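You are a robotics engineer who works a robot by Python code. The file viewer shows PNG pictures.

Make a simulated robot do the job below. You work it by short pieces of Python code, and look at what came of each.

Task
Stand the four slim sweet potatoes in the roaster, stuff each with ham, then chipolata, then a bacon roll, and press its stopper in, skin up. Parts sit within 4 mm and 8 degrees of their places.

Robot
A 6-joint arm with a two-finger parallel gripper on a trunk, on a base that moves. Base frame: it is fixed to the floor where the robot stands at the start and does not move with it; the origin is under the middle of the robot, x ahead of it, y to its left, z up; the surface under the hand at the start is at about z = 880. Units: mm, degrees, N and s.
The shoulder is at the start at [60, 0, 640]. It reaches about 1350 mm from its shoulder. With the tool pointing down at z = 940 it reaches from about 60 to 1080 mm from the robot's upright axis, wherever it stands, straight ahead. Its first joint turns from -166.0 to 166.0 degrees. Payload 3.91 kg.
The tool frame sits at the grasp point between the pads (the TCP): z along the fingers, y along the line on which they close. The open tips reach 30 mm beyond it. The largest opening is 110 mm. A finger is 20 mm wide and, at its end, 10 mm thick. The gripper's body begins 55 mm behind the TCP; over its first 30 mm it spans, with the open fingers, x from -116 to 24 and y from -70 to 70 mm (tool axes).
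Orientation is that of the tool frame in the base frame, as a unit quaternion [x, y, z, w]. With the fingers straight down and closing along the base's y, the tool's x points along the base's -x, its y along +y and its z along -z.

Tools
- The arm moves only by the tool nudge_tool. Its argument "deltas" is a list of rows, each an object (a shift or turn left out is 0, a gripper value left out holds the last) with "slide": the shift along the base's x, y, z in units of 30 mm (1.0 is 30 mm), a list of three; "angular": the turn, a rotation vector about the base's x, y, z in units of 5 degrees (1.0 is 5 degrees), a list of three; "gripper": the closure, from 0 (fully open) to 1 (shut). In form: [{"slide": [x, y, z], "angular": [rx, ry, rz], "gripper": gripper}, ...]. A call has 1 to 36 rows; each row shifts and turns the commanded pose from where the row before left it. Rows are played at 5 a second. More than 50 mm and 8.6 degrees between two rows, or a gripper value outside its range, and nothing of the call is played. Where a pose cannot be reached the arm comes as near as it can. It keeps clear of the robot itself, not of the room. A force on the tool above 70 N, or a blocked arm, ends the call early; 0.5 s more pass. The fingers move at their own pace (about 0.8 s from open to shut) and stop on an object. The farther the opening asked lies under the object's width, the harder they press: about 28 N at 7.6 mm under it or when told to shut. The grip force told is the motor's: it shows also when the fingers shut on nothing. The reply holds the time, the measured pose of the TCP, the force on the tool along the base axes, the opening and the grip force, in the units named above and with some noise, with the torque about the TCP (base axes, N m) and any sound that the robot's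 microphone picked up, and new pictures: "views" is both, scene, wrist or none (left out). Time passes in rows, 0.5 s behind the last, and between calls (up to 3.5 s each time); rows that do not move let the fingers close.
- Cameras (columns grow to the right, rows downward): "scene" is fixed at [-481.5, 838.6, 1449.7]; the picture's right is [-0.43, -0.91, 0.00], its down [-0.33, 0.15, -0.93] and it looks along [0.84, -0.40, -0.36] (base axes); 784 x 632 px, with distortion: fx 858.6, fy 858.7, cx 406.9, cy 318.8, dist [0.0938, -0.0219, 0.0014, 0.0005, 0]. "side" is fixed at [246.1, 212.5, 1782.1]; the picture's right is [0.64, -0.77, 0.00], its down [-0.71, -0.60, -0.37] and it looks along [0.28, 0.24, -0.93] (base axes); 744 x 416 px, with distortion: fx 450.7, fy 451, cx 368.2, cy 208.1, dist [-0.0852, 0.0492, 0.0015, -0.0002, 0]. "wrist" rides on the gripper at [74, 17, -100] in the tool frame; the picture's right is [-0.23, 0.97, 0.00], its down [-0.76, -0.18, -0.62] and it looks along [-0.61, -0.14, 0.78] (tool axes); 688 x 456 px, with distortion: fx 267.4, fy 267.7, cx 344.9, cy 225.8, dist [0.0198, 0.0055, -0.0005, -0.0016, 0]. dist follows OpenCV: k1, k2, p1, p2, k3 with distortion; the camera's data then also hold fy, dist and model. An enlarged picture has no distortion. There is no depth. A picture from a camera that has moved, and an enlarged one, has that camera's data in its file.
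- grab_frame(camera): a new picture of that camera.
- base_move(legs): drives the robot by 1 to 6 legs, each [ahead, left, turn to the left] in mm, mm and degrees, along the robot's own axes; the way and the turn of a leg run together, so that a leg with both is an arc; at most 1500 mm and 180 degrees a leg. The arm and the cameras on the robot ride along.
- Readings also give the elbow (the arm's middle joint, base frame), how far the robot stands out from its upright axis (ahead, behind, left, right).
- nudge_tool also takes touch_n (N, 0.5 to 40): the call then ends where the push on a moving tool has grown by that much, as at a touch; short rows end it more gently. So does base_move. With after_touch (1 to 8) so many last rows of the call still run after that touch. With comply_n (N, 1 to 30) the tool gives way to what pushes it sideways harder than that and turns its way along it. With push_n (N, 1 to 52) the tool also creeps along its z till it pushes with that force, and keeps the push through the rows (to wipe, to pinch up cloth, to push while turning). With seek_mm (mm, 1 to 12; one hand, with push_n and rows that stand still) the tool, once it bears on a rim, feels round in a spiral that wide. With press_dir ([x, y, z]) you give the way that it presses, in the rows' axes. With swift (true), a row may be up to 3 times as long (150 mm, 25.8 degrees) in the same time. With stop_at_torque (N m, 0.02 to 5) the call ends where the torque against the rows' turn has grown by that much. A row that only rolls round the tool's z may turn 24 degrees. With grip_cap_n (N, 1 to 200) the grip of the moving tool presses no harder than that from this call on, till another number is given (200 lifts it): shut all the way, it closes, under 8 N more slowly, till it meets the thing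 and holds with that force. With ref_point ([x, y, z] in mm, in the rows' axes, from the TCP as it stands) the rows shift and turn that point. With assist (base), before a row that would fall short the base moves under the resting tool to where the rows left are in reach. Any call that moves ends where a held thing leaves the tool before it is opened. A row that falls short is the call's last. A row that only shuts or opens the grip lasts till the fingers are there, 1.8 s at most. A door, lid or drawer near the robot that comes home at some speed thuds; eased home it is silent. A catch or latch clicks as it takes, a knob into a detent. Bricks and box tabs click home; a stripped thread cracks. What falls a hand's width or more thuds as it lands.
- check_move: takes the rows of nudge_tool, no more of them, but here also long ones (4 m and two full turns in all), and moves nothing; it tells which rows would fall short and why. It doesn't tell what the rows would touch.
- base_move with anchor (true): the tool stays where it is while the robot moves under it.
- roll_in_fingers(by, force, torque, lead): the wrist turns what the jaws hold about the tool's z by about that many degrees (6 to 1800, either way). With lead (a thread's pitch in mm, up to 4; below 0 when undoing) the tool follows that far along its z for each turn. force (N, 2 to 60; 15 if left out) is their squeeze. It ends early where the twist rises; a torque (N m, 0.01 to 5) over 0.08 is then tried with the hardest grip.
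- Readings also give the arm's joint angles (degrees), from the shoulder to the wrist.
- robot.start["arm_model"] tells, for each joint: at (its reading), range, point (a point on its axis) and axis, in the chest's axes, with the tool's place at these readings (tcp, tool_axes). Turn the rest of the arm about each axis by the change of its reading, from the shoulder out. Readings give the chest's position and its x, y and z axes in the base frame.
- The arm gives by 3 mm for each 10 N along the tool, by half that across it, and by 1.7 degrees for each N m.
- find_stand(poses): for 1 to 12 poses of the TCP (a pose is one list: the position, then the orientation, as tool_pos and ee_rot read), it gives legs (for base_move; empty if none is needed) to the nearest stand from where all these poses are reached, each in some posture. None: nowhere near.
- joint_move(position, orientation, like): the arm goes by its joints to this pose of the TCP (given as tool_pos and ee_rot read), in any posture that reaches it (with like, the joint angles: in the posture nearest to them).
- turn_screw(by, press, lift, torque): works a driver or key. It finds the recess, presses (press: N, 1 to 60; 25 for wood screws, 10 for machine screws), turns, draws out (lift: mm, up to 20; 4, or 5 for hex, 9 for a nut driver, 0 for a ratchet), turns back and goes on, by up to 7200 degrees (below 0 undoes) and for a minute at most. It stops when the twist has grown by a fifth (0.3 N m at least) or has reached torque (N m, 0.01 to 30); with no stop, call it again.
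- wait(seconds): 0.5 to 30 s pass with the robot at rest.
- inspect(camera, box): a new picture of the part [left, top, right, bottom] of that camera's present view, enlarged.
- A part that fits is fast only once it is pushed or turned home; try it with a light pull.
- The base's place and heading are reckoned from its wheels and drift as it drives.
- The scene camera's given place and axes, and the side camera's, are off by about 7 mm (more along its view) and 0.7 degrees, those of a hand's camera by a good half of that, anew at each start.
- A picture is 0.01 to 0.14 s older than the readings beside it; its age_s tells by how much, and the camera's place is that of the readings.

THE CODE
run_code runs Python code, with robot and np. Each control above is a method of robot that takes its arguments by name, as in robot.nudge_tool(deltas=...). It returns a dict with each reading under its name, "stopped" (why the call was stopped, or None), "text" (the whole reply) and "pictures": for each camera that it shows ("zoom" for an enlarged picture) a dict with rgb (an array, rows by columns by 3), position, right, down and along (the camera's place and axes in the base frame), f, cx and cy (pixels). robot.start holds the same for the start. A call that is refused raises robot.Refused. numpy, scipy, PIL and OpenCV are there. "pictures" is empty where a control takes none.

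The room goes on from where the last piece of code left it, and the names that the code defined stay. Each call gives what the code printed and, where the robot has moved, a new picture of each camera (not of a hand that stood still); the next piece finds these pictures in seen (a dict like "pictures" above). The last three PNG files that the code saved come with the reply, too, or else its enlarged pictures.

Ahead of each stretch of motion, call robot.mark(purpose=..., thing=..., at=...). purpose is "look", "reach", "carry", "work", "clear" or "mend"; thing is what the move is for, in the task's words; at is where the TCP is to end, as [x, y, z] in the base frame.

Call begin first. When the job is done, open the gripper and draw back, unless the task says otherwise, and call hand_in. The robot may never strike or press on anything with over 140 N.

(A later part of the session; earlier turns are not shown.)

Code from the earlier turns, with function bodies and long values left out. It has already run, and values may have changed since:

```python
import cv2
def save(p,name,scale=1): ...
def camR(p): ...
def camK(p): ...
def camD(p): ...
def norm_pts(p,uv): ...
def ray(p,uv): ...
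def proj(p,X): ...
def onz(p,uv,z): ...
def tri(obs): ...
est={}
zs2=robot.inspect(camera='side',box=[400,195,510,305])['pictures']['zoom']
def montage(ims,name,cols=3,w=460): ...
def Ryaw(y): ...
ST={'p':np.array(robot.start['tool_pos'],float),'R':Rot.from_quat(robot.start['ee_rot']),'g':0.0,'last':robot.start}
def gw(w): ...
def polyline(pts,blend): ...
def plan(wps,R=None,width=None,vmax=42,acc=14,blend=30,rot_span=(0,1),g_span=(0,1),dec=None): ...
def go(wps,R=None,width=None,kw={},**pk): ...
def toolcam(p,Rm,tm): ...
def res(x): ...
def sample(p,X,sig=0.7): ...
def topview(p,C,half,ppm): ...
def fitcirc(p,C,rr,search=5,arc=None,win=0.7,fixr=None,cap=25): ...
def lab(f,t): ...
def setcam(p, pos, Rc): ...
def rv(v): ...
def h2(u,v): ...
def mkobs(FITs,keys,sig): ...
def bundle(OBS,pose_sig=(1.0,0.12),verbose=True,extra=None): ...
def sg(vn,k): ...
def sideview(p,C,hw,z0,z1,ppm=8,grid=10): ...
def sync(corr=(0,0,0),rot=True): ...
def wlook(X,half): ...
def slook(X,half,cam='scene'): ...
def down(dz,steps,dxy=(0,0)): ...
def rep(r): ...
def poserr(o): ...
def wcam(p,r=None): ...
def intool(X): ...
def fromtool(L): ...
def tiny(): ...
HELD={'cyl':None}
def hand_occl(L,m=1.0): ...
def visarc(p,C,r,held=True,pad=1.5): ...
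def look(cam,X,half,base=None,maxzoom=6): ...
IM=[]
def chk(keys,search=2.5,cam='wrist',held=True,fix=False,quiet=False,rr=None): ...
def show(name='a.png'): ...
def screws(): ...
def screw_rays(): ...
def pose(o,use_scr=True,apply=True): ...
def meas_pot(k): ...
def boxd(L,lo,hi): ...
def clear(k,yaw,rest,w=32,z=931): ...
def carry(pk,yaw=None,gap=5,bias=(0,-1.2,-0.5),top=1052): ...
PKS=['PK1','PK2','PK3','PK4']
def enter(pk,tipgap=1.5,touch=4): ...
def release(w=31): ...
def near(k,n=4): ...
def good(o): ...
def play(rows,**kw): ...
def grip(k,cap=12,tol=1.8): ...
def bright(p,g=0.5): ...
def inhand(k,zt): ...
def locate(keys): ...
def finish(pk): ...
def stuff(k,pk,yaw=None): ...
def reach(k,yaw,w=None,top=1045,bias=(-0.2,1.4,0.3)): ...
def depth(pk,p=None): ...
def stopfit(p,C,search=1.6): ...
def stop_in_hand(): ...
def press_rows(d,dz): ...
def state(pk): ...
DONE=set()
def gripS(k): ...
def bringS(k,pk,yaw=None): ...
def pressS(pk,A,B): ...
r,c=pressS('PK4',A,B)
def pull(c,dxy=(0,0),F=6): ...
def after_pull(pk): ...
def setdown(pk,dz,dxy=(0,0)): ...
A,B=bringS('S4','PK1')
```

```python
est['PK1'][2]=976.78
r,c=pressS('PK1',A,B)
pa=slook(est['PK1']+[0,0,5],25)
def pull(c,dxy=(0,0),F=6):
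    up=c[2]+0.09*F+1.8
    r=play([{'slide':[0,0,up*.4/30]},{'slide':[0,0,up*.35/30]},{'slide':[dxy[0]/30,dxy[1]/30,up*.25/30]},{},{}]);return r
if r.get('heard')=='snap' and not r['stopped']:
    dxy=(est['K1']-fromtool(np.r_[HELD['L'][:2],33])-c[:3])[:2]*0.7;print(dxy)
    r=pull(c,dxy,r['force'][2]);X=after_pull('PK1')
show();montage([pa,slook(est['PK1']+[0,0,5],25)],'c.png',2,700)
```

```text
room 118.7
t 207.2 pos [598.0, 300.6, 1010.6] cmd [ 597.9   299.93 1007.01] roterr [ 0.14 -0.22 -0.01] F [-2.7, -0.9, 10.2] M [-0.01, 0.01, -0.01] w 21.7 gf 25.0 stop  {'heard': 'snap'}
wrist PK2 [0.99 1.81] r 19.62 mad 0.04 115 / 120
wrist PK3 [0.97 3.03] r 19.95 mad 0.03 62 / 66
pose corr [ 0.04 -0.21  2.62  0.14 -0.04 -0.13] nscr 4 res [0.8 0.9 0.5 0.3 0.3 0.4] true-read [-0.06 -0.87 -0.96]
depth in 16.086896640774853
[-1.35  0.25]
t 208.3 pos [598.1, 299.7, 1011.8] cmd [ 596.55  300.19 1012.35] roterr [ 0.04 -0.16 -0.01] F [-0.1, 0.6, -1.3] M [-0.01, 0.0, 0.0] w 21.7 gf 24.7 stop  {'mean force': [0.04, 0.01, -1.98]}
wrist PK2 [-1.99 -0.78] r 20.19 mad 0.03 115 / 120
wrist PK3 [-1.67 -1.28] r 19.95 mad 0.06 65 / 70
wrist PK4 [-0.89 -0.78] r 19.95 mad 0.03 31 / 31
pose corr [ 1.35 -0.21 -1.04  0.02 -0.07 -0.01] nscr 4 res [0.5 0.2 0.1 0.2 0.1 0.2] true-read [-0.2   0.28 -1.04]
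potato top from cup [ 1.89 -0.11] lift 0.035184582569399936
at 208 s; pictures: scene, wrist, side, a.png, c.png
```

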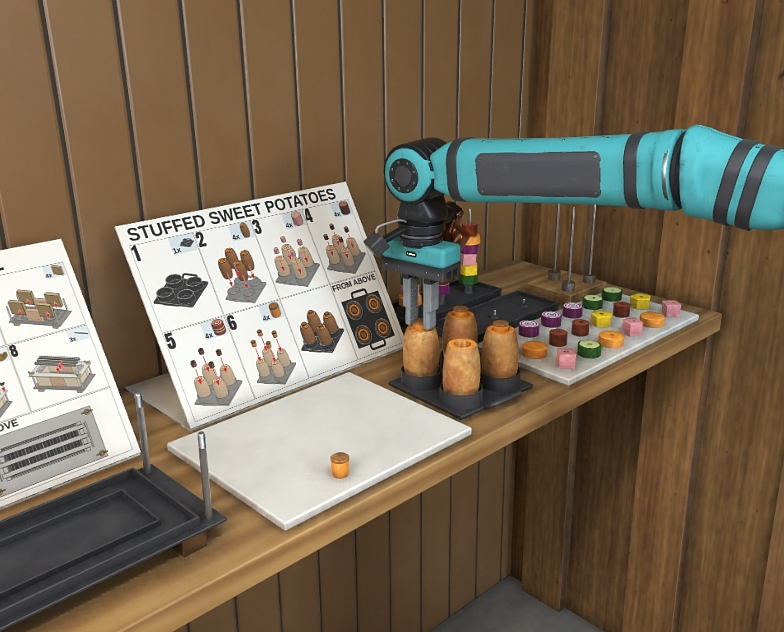

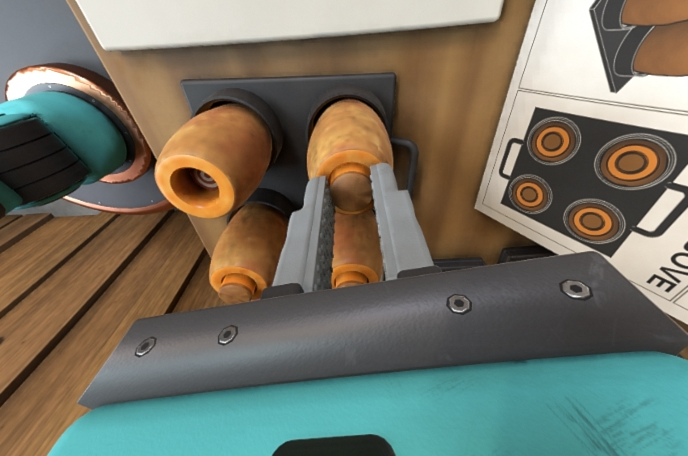

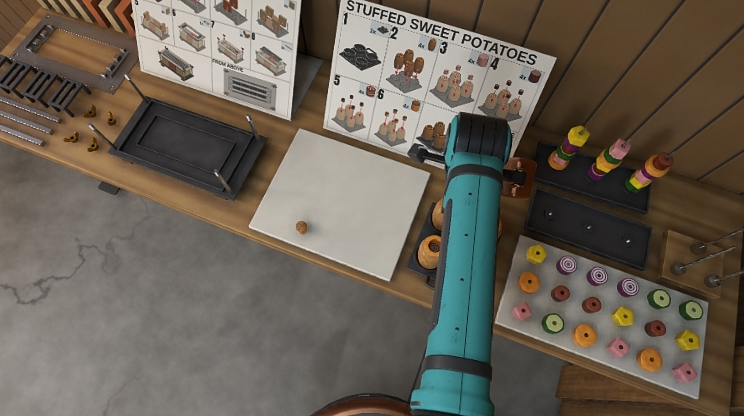

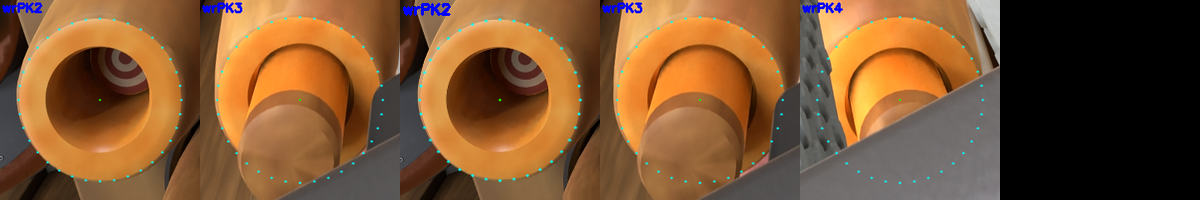

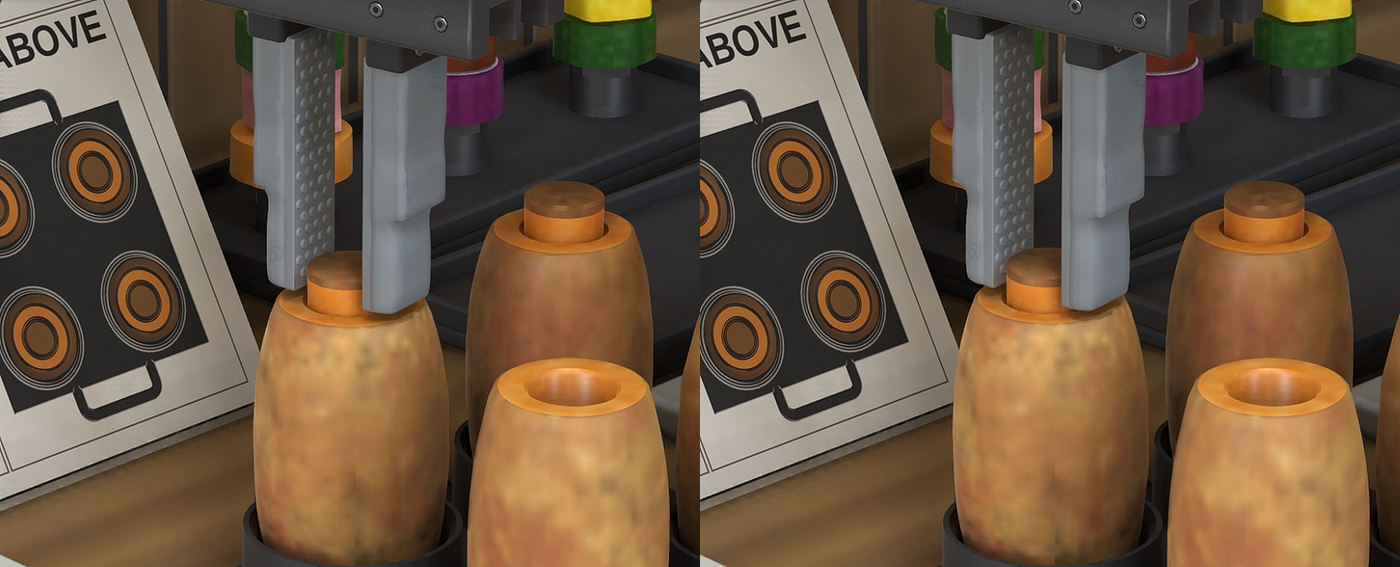

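```python
setdown('PK1',1.3,(-1.3,0))
reach('S1',-62,top=1050,bias=(-0.2,1.5,0.9))
meas_pot('K1');meas_pot('K2')
A,B=bringS('S1','PK2')
show();save(wlook(est['PK2']+[0,0,10],28),'b.png')
```

```text
t 208.9 pos [596.4, 299.4, 1009.8] cmd [ 596.6   299.98 1009.46] roterr [ 0.14 -0.22 -0.01] F [-0.2, -0.4, -1.4] M [0.01, 0.02, 0.03] w 21.7 gf 24.8 stop  {}
t 209.5 pos [596.3, 301.3, 1011.3] cmd [ 596.6   299.98 1009.46] roterr [ 0.04 -0.16 -0.01] F [1.1, 0.6, 1.0] M [-0.01, -0.01, 0.02] w 34.7 gf 0.1 stop  {'mean force': [-0.28, 0.1, -0.77]}
wrist PK2 [1.34 0.44] r 19.83 mad 0.03 116 / 120
wrist PK3 [1.4  0.93] r 19.95 mad 0.03 48 / 52
wrist PK4 [0.63 1.03] r 19.95 mad 0.04 42 / 42
pose corr [-0.92  0.18  1.16  0.09 -0.02 -0.08] nscr 4 res [0.4 0.6 0.  0.2 0.2 0.2 0.4] true-read [-0.61 -1.15 -0.68]
room 60.3
t 212.8 pos [394.8, 515.0, 940.2] cmd [393.92 514.43 938.9 ] roterr [-0.   -0.   -0.01] F [-0.3, -0.2, -1.0] M [-0.01, 0.01, 0.0] w 34.7 gf 0.0 stop  {}
pose corr [-0.14 -1.74  0.6   0.02  0.   -0.  ] nscr 4 res [0.1 0.1 0.  0. ] true-read [-0.58 -2.03 -0.05]
wrist S1 [-0.27  0.57] r 12.05 mad 0.13 105 / 120
pose corr [ 0.   -0.02 -0.03  0.   -0.   -0.  ] nscr 4 res [0.  0.1 0.  0.1] true-read [-0.57 -2.04 -0.07]
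S1 in tool [ 0.03 -0.11 24.08]
PK1 [595.18 299.01 976.86] [0.0, 0.0] off cup [-1.15 -0.15] 19.98 20.07
PK2 [515.9  274.23 976.77] [0.0, 0.0] off cup [ 0.53 -0.57] 19.94 19.95
t 213.6 pos [395.2, 515.0, 939.7] cmd [394.12 512.93 938.7 ] roterr [-0.   -0.   -0.01] F [-0.7, 0.0, 2.8] M [0.01, -0.02, 0.0] w 21.9 gf 25.2 stop  {'mean force': [-0.37, -0.4, 2.57]}
pose corr [ 0.43  0.29  0.59 -0.01  0.02  0.  ] nscr 4 res [0.  0.1 0.  0.1] true-read [-0.65 -1.78 -0.41]
in hand [ 0.17  0.04 23.25] r 11.6 0.02 104
room 62.1
t 216.9 pos [516.1, 272.6, 1026.6] cmd [ 515.95  272.36 1028.46] roterr [-0.   -0.   -0.01] F [0.1, -1.0, 0.8] M [0.03, 0.01, -0.02] w 21.9 gf 25.5 stop  {'mean force': [-0.43, -0.33, -0.04]}
pose corr [ 0.08  0.21 -0.78 -0.04  0.01 -0.04] nscr 4 res [0.9 0.9 0.4 0.6 0.2 0.2 0.1 0.1] true-read [0.   0.09 0.15]
wrist PK1 [ 0.11 -0.09] r 20.02 mad 0.09 116 / 120
wrist PK2 [-0.12  0.01] r 19.95 mad 0.05 60 / 60
wrist PK3 [ 0.14 -0.04] r 19.95 mad 0.04 37 / 38
wrist PK4 [0.06 0.13] r 19.95 mad 0.02 45 / 45
pose corr [-0.    0.02 -0.03 -0.01  0.01 -0.04] nscr 4 res [0.6 0.7 0.4 0.4 0.1 0.2 0.2 0.2] true-read [0.   0.11 0.12]
stopper [ 0.16  0.04  0.2  -0.01  0.25 -0.1 ] [np.float64(0.0), np.float64(0.01), np.float64(0.02)]
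wrist PK2 [-0.12  0.04] r 19.95 mad 0.04 60 / 60
bore in tool [ 1.52  0.45 49.95] [ 1.43  0.54 49.95] zb 47.68836126812948
at 217 s; pictures: scene, wrist, side, a.png, b.png
```

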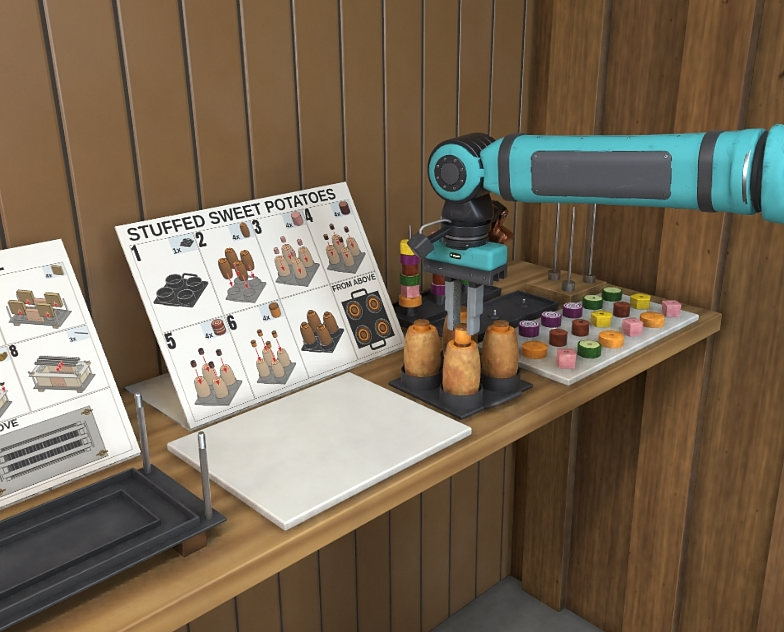

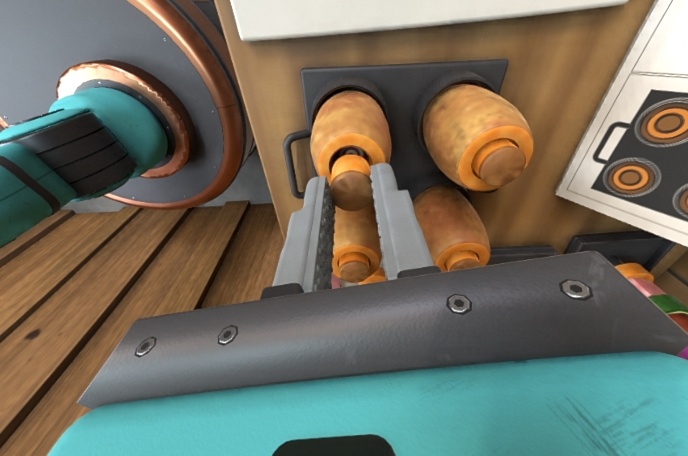

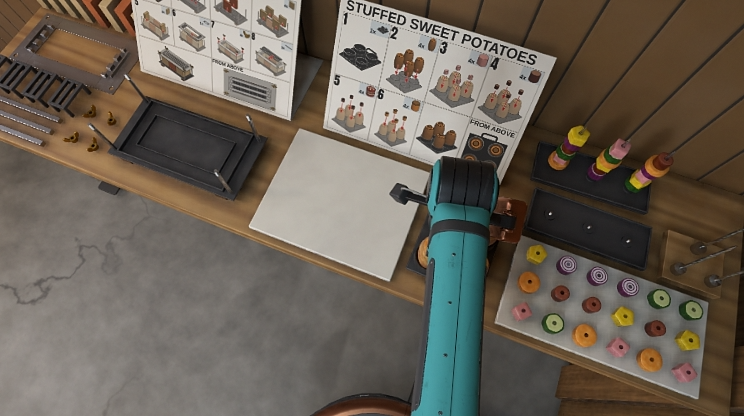

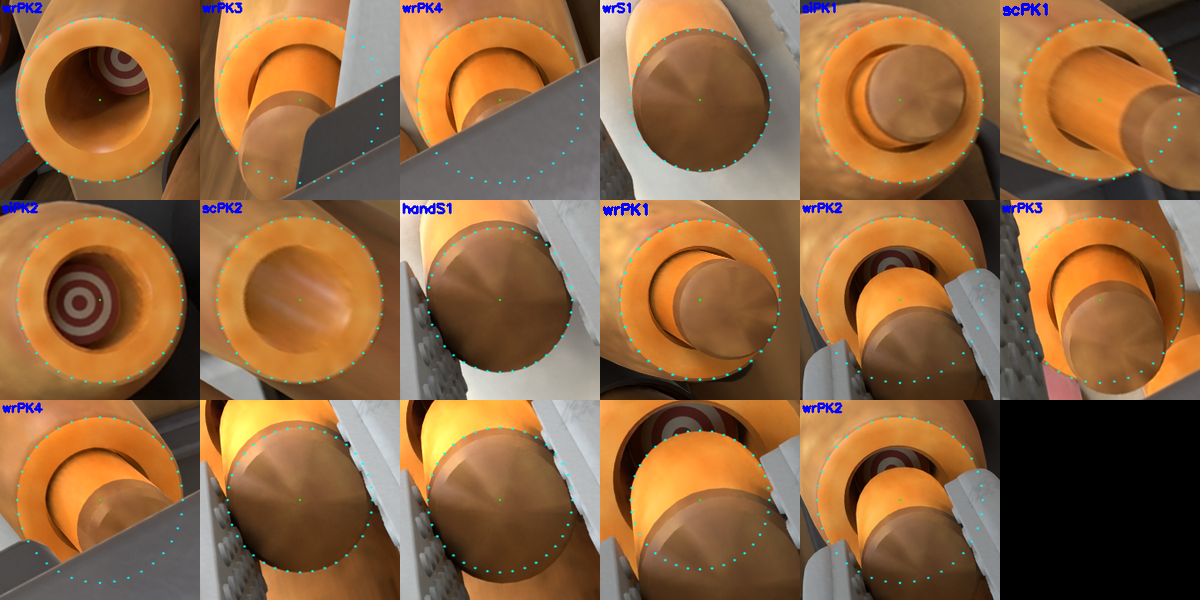

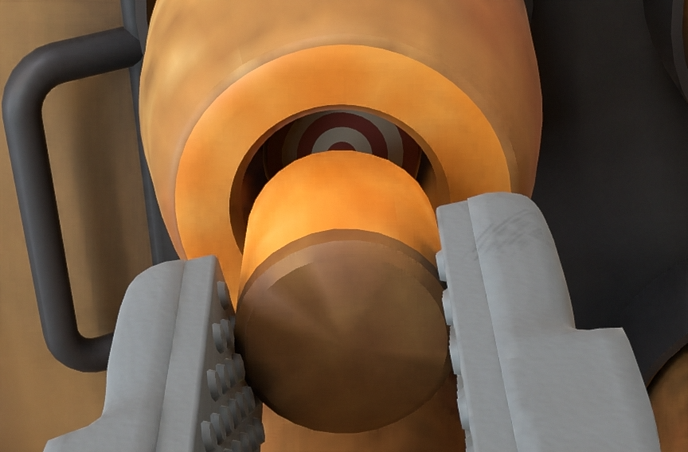

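```python
r,c=pressS('PK2',A,B)
pa=slook(est['PK2']+[0,0,5],25)
if r.get('heard')=='snap' and not r['stopped']:
    dxy=(est['K2']-fromtool(np.r_[HELD['L'][:2],33])-c[:3])[:2]*0.5;print(dxy)
    r=pull(c,dxy,r['force'][2]);X=after_pull('PK2')
show();montage([pa,slook(est['PK2']+[0,0,5],25)],'c.png',2,700)
```

```text
room 192.8
t 219.5 pos [516.2, 275.5, 1010.1] cmd [ 515.94  274.09 1006.06] roterr [-0.06 -0.1  -0.01] F [1.0, -0.9, 10.1] M [-0.03, 0.01, 0.03] w 21.9 gf 25.7 stop  {'heard': 'snap'}
wrist PK1 [-2.24  0.81] r 19.57 mad 0.05 102 / 120
pose corr [-0.66  0.33  3.68  0.07 -0.    0.05] nscr 4 res [0.3 0.2 0.3 0.2 0.1] true-read [-0.92 -1.08 -0.36]
depth in 14.724166515202569
[0.07 0.11]
t 220.6 pos [515.5, 274.5, 1010.2] cmd [ 516.01  274.2  1012.45] roterr [-0.   -0.   -0.01] F [0.8, 0.3, -2.0] M [0.0, -0.01, 0.01] w 21.9 gf 25.2 stop  {'mean force': [-0.09, -0.47, -1.91]}
wrist PK1 [ 0.5  -0.52] r 20.12 mad 0.07 105 / 120
wrist PK3 [0.56 0.17] r 19.95 mad 0.0 30 / 30
pose corr [-0.92  0.65  0.67  0.02  0.04  0.03] nscr 4 res [0.2 0.  0.1 0.1 0.1] true-read [-0.41  0.34  0.67]
potato top from cup [-0.34  0.21] lift 1.4052495255400572
at 221 s; pictures: scene, wrist, side, a.png, c.png
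```

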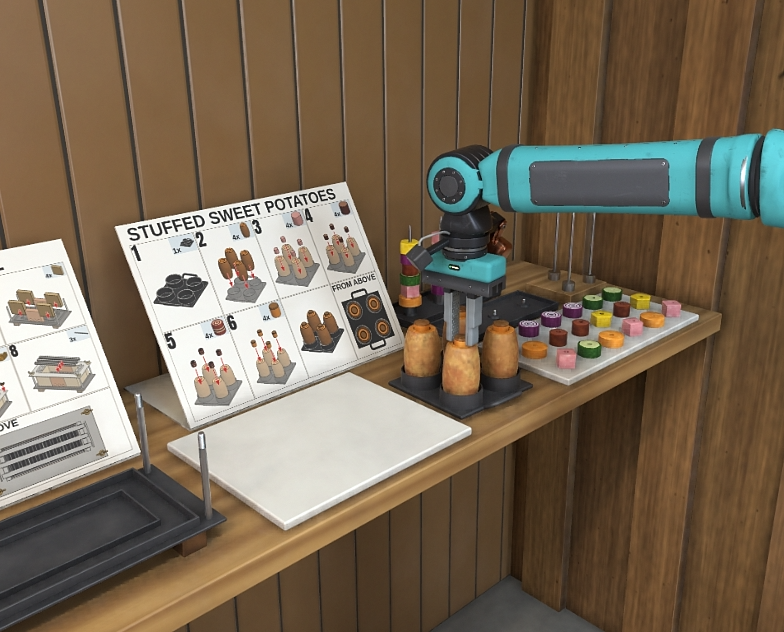

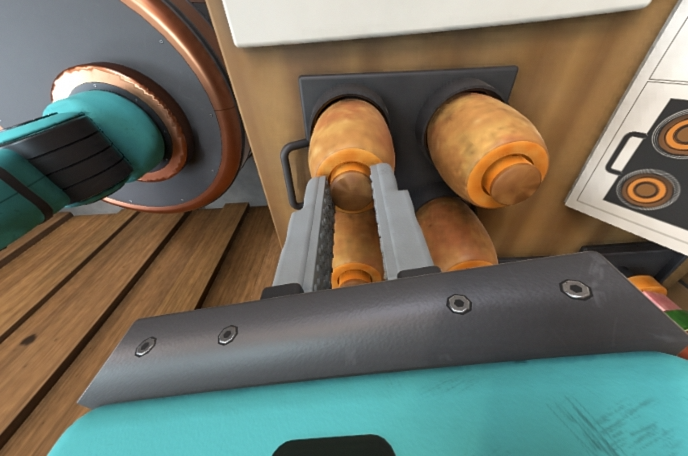

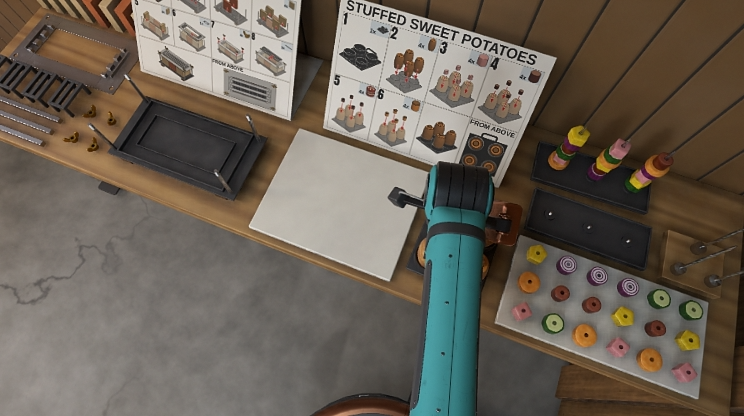

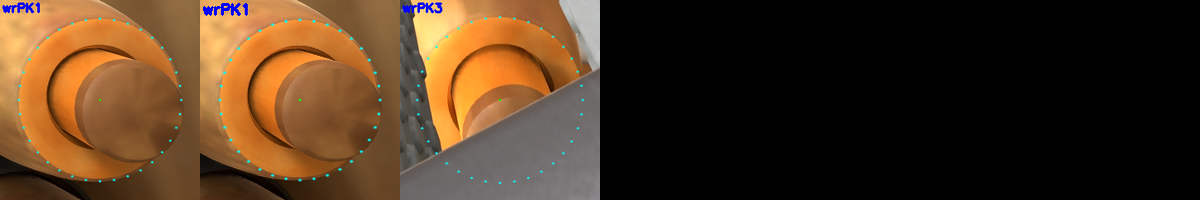

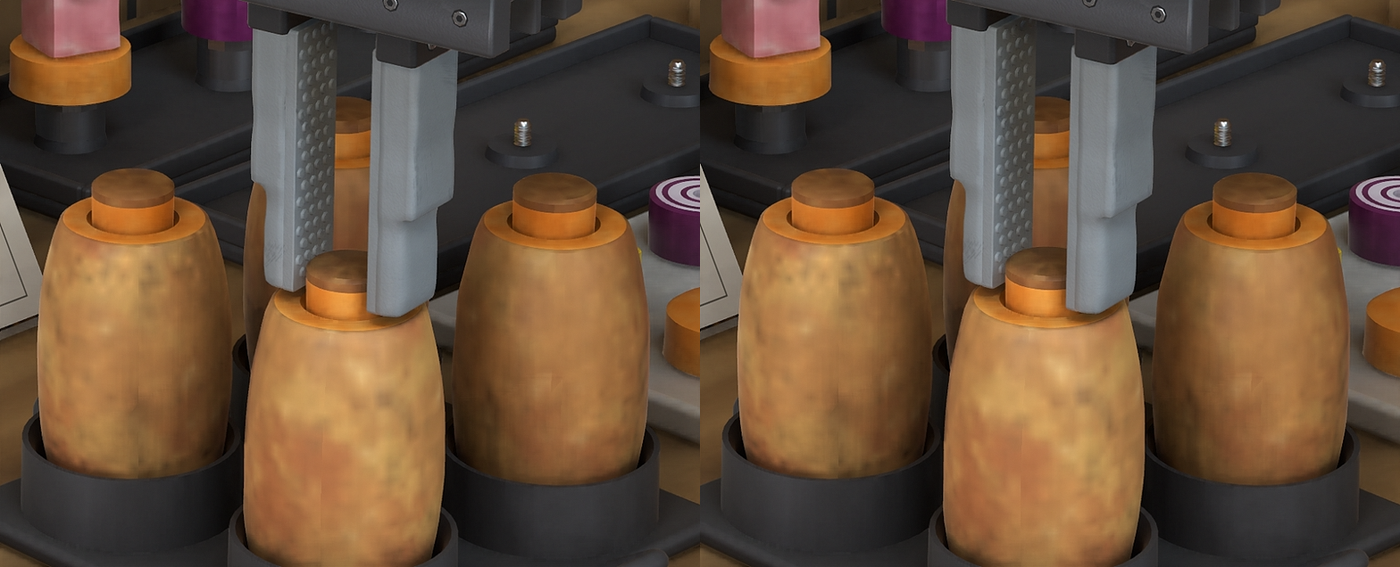

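```python
setdown('PK2',1.8)
p0=ST['p'].copy();T=[450,400,1150]
robot.mark(purpose='clear',thing='stopper',at=T)
r=play(plan([[p0[0],p0[1],1075],T],None,110,blend=35,vmax=40,acc=14,dec=10,g_span=(.15,1))+[{}])
IM.clear()
for k in ('K1','K2','K3','K4'):
    meas_pot(k);n='S'+k;est[n]=est['P'+k]+[0,0,10]
    a=chk([n],cam='side',search=2,quiet=True)[n];b=chk([n],cam='scene',search=3,quiet=True)[n]
    X,e=tri([(a['p'],a['uv']),(b['p'],b['uv'])]);print('   stopper cap rel. potato top',X-est['P'+k],e)
    q=slook(est[k],40);d=est[k]-q['position'];az=np.degrees(np.arctan2(d[1],d[0]))+180
    if k!='K4':
        f=fitcirc(q,est[k],(31.29,31.29),search=1.2,arc=[(az-75,az+75)],cap=4,win=.4,fixr=31.29);print('   cup moved',(f['C']-est[k])[:2])
show();C=(est['PK1']+est['PK3'])/2
save(slook(C-[0,0,35],110),'b.png');save(slook(C-[0,0,40],110,'side'),'c.png')
```

```text
t 221.3 pos [516.3, 274.4, 1010.1] cmd [ 515.09  274.84 1009.07] roterr [-0.16 -0.04 -0.01] F [-1.2, -0.6, 0.0] M [-0.04, -0.04, 0.0] w 21.9 gf 25.3 stop  {}
t 222.2 pos [516.6, 274.6, 1009.8] cmd [ 515.09  274.84 1009.07] roterr [-0.16 -0.04 -0.01] F [-0.2, 0.3, 0.4] M [0.01, -0.03, -0.03] w 34.8 gf 0.1 stop  {'mean force': [0.16, -0.11, -0.35]}
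wrist PK1 [-0.9  -0.15] r 20.13 mad 0.07 106 / 120
wrist PK3 [-0.98  0.5 ] r 19.95 mad 0.03 38 / 38
pose corr [ 0.65  0.24  0.54 -0.04  0.03  0.06] nscr 4 res [0.4 0.3 0.1 0.  0.1 0. ] true-read [-0.86  0.48 -0.19]
room 195.6
t 224.4 pos [449.8, 400.2, 1151.3] cmd [ 450.  400. 1150.] roterr [-0.16 -0.04 -0.1 ] F [-0.7, 1.1, 0.8] M [-0.04, -0.03, 0.01] w 110.1 gf 0.0 stop  {}
PK1 [595.03 299.06 977.04] [0.0, 0.0] off cup [-1.3 -0.1] 20.02 20.21
   stopper cap rel. potato top [-0.77  0.6  10.24] [0.0, 0.0]
   cup moved [ 0.06 -0.08]
PK2 [516.08 274.81 976.77] [0.0, 0.0] off cup [0.7  0.01] 19.94 19.99
   stopper cap rel. potato top [-1.13  0.25 10.34] [0.4, 0.4]
   cup moved [-0.    0.03]
PK3 [539.54 194.99 976.81] [0.0, 0.0] off cup [-0.2   1.15] 19.95 19.94
   stopper cap rel. potato top [0.34 0.26 9.93] [0.0, 0.0]
   cup moved [ 0.19 -1.72]
PK4 [620.63 218.75 976.84] [0.0, 0.0] off cup [-0.08  0.55] 20.0 20.04
   stopper cap rel. potato top [-1.16 -0.15 10.57] [0.1, 0.1]
at 224 s; pictures: scene, wrist, side, a.png, b.png, c.png
```

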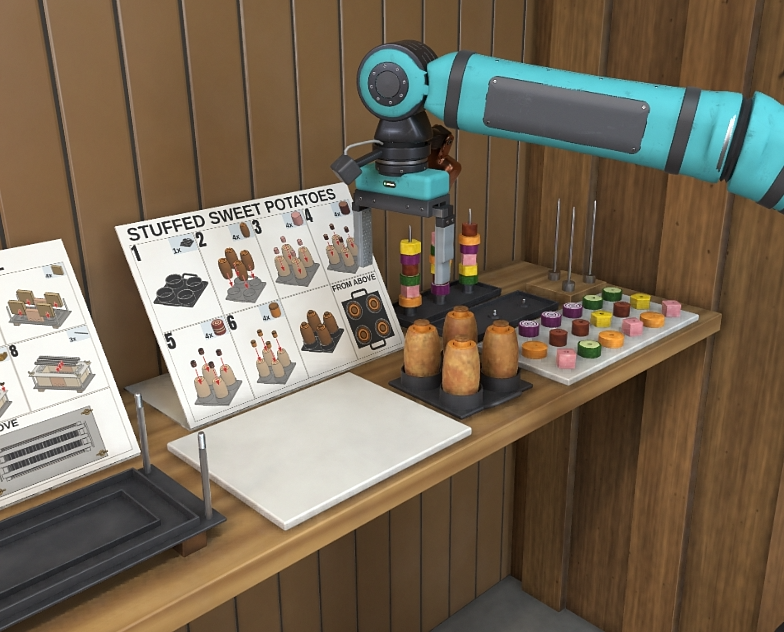

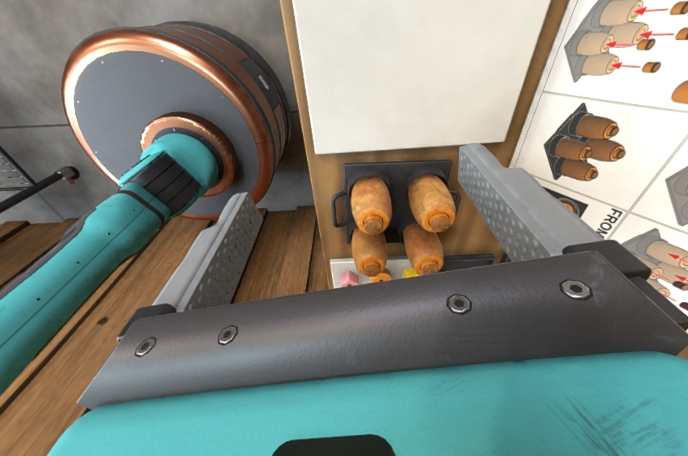

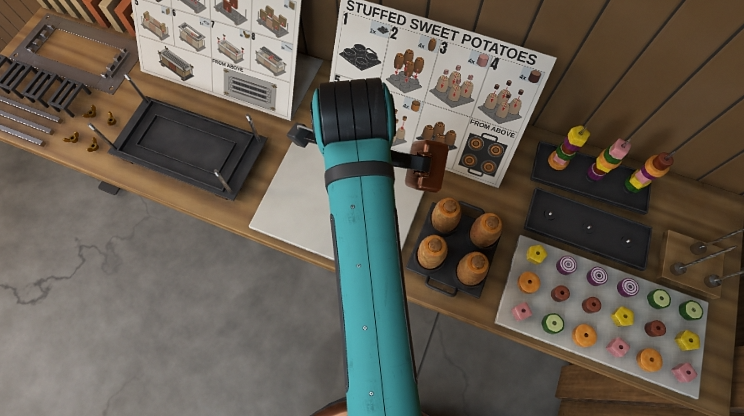

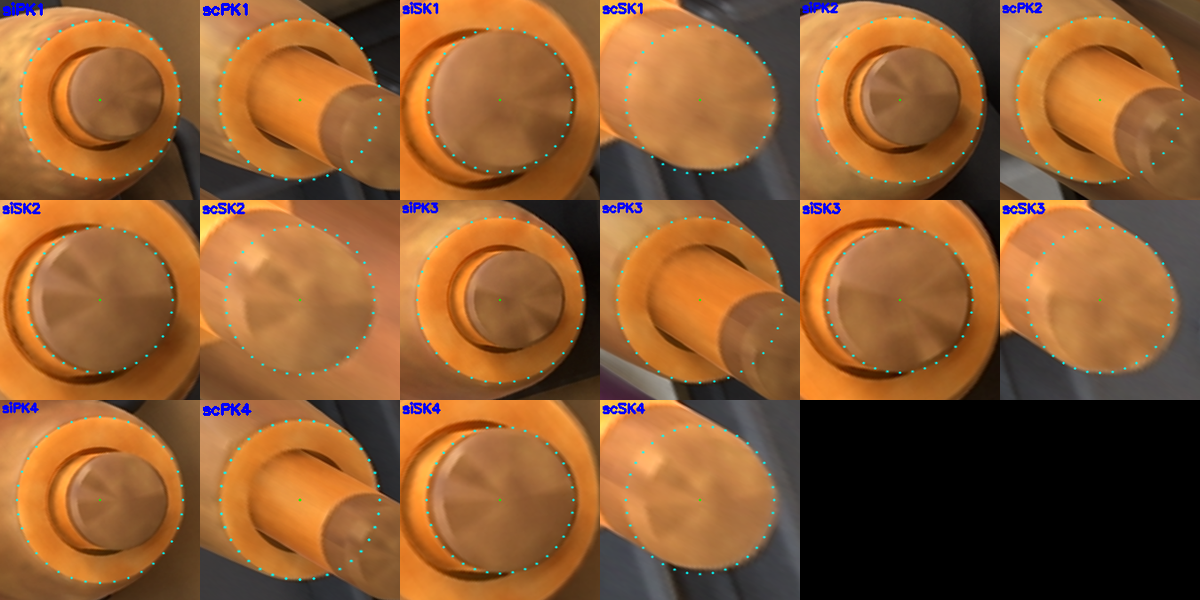

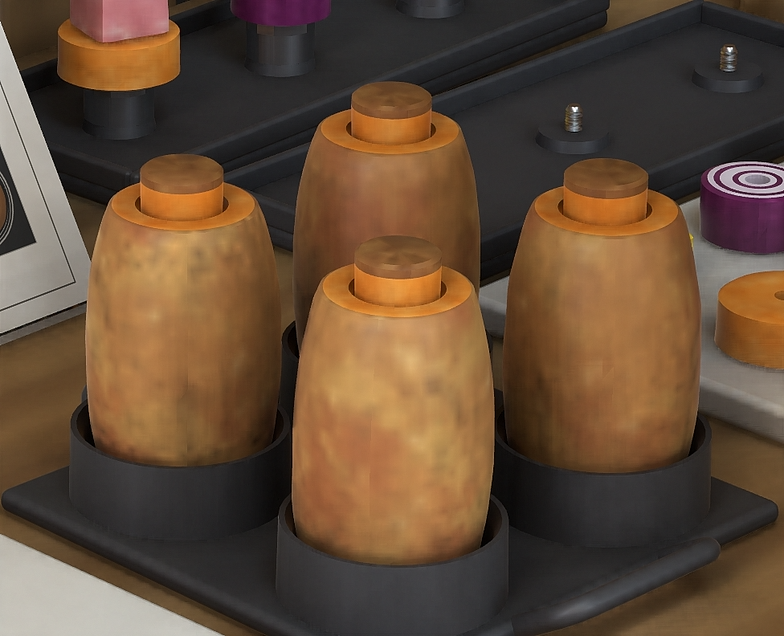

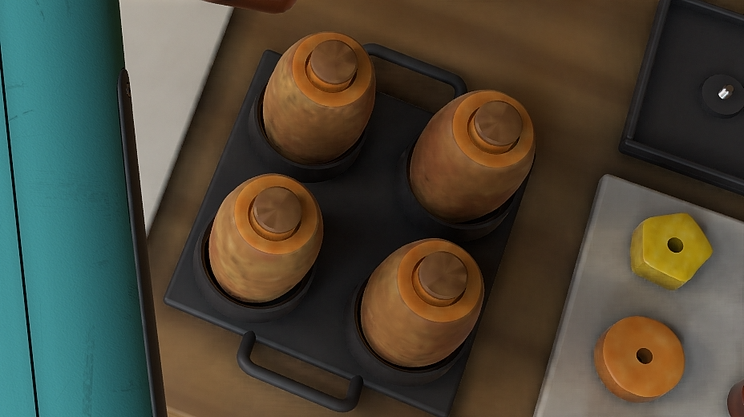

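```python
now=robot.inspect(camera='side',box=[400,195,510,305])['pictures']['zoom']
def gray(p): return cv2.cvtColor(p['rgb'],cv2.COLOR_RGB2GRAY).astype(np.float32)
for name,(l,t,r_,b) in {'left corner':(170,255,215,300),'handle':(250,325,390,392),'right corner':(435,362,490,402)}.items():
    m=cv2.matchTemplate(gray(now)[t-8:b+8,l-8:r_+8],gray(zs2)[t:b,l:r_],cv2.TM_CCOEFF_NORMED);print(name,np.array(cv2.minMaxLoc(m)[3])-8,round(float(m.max()),2))
montage([zs2,now],'a.png',2,700)
```

```text
left corner [8 3] 0.92
handle [0 0] 0.99
right corner [0 0] 0.98
at 224 s; pictures: a.png
```

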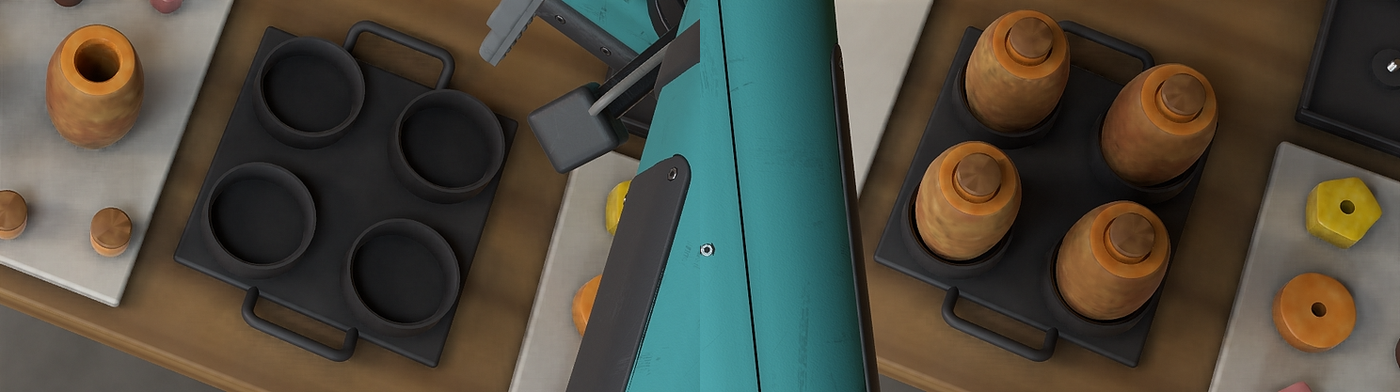

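Request:
hand_in()

```text
Handed in.
```

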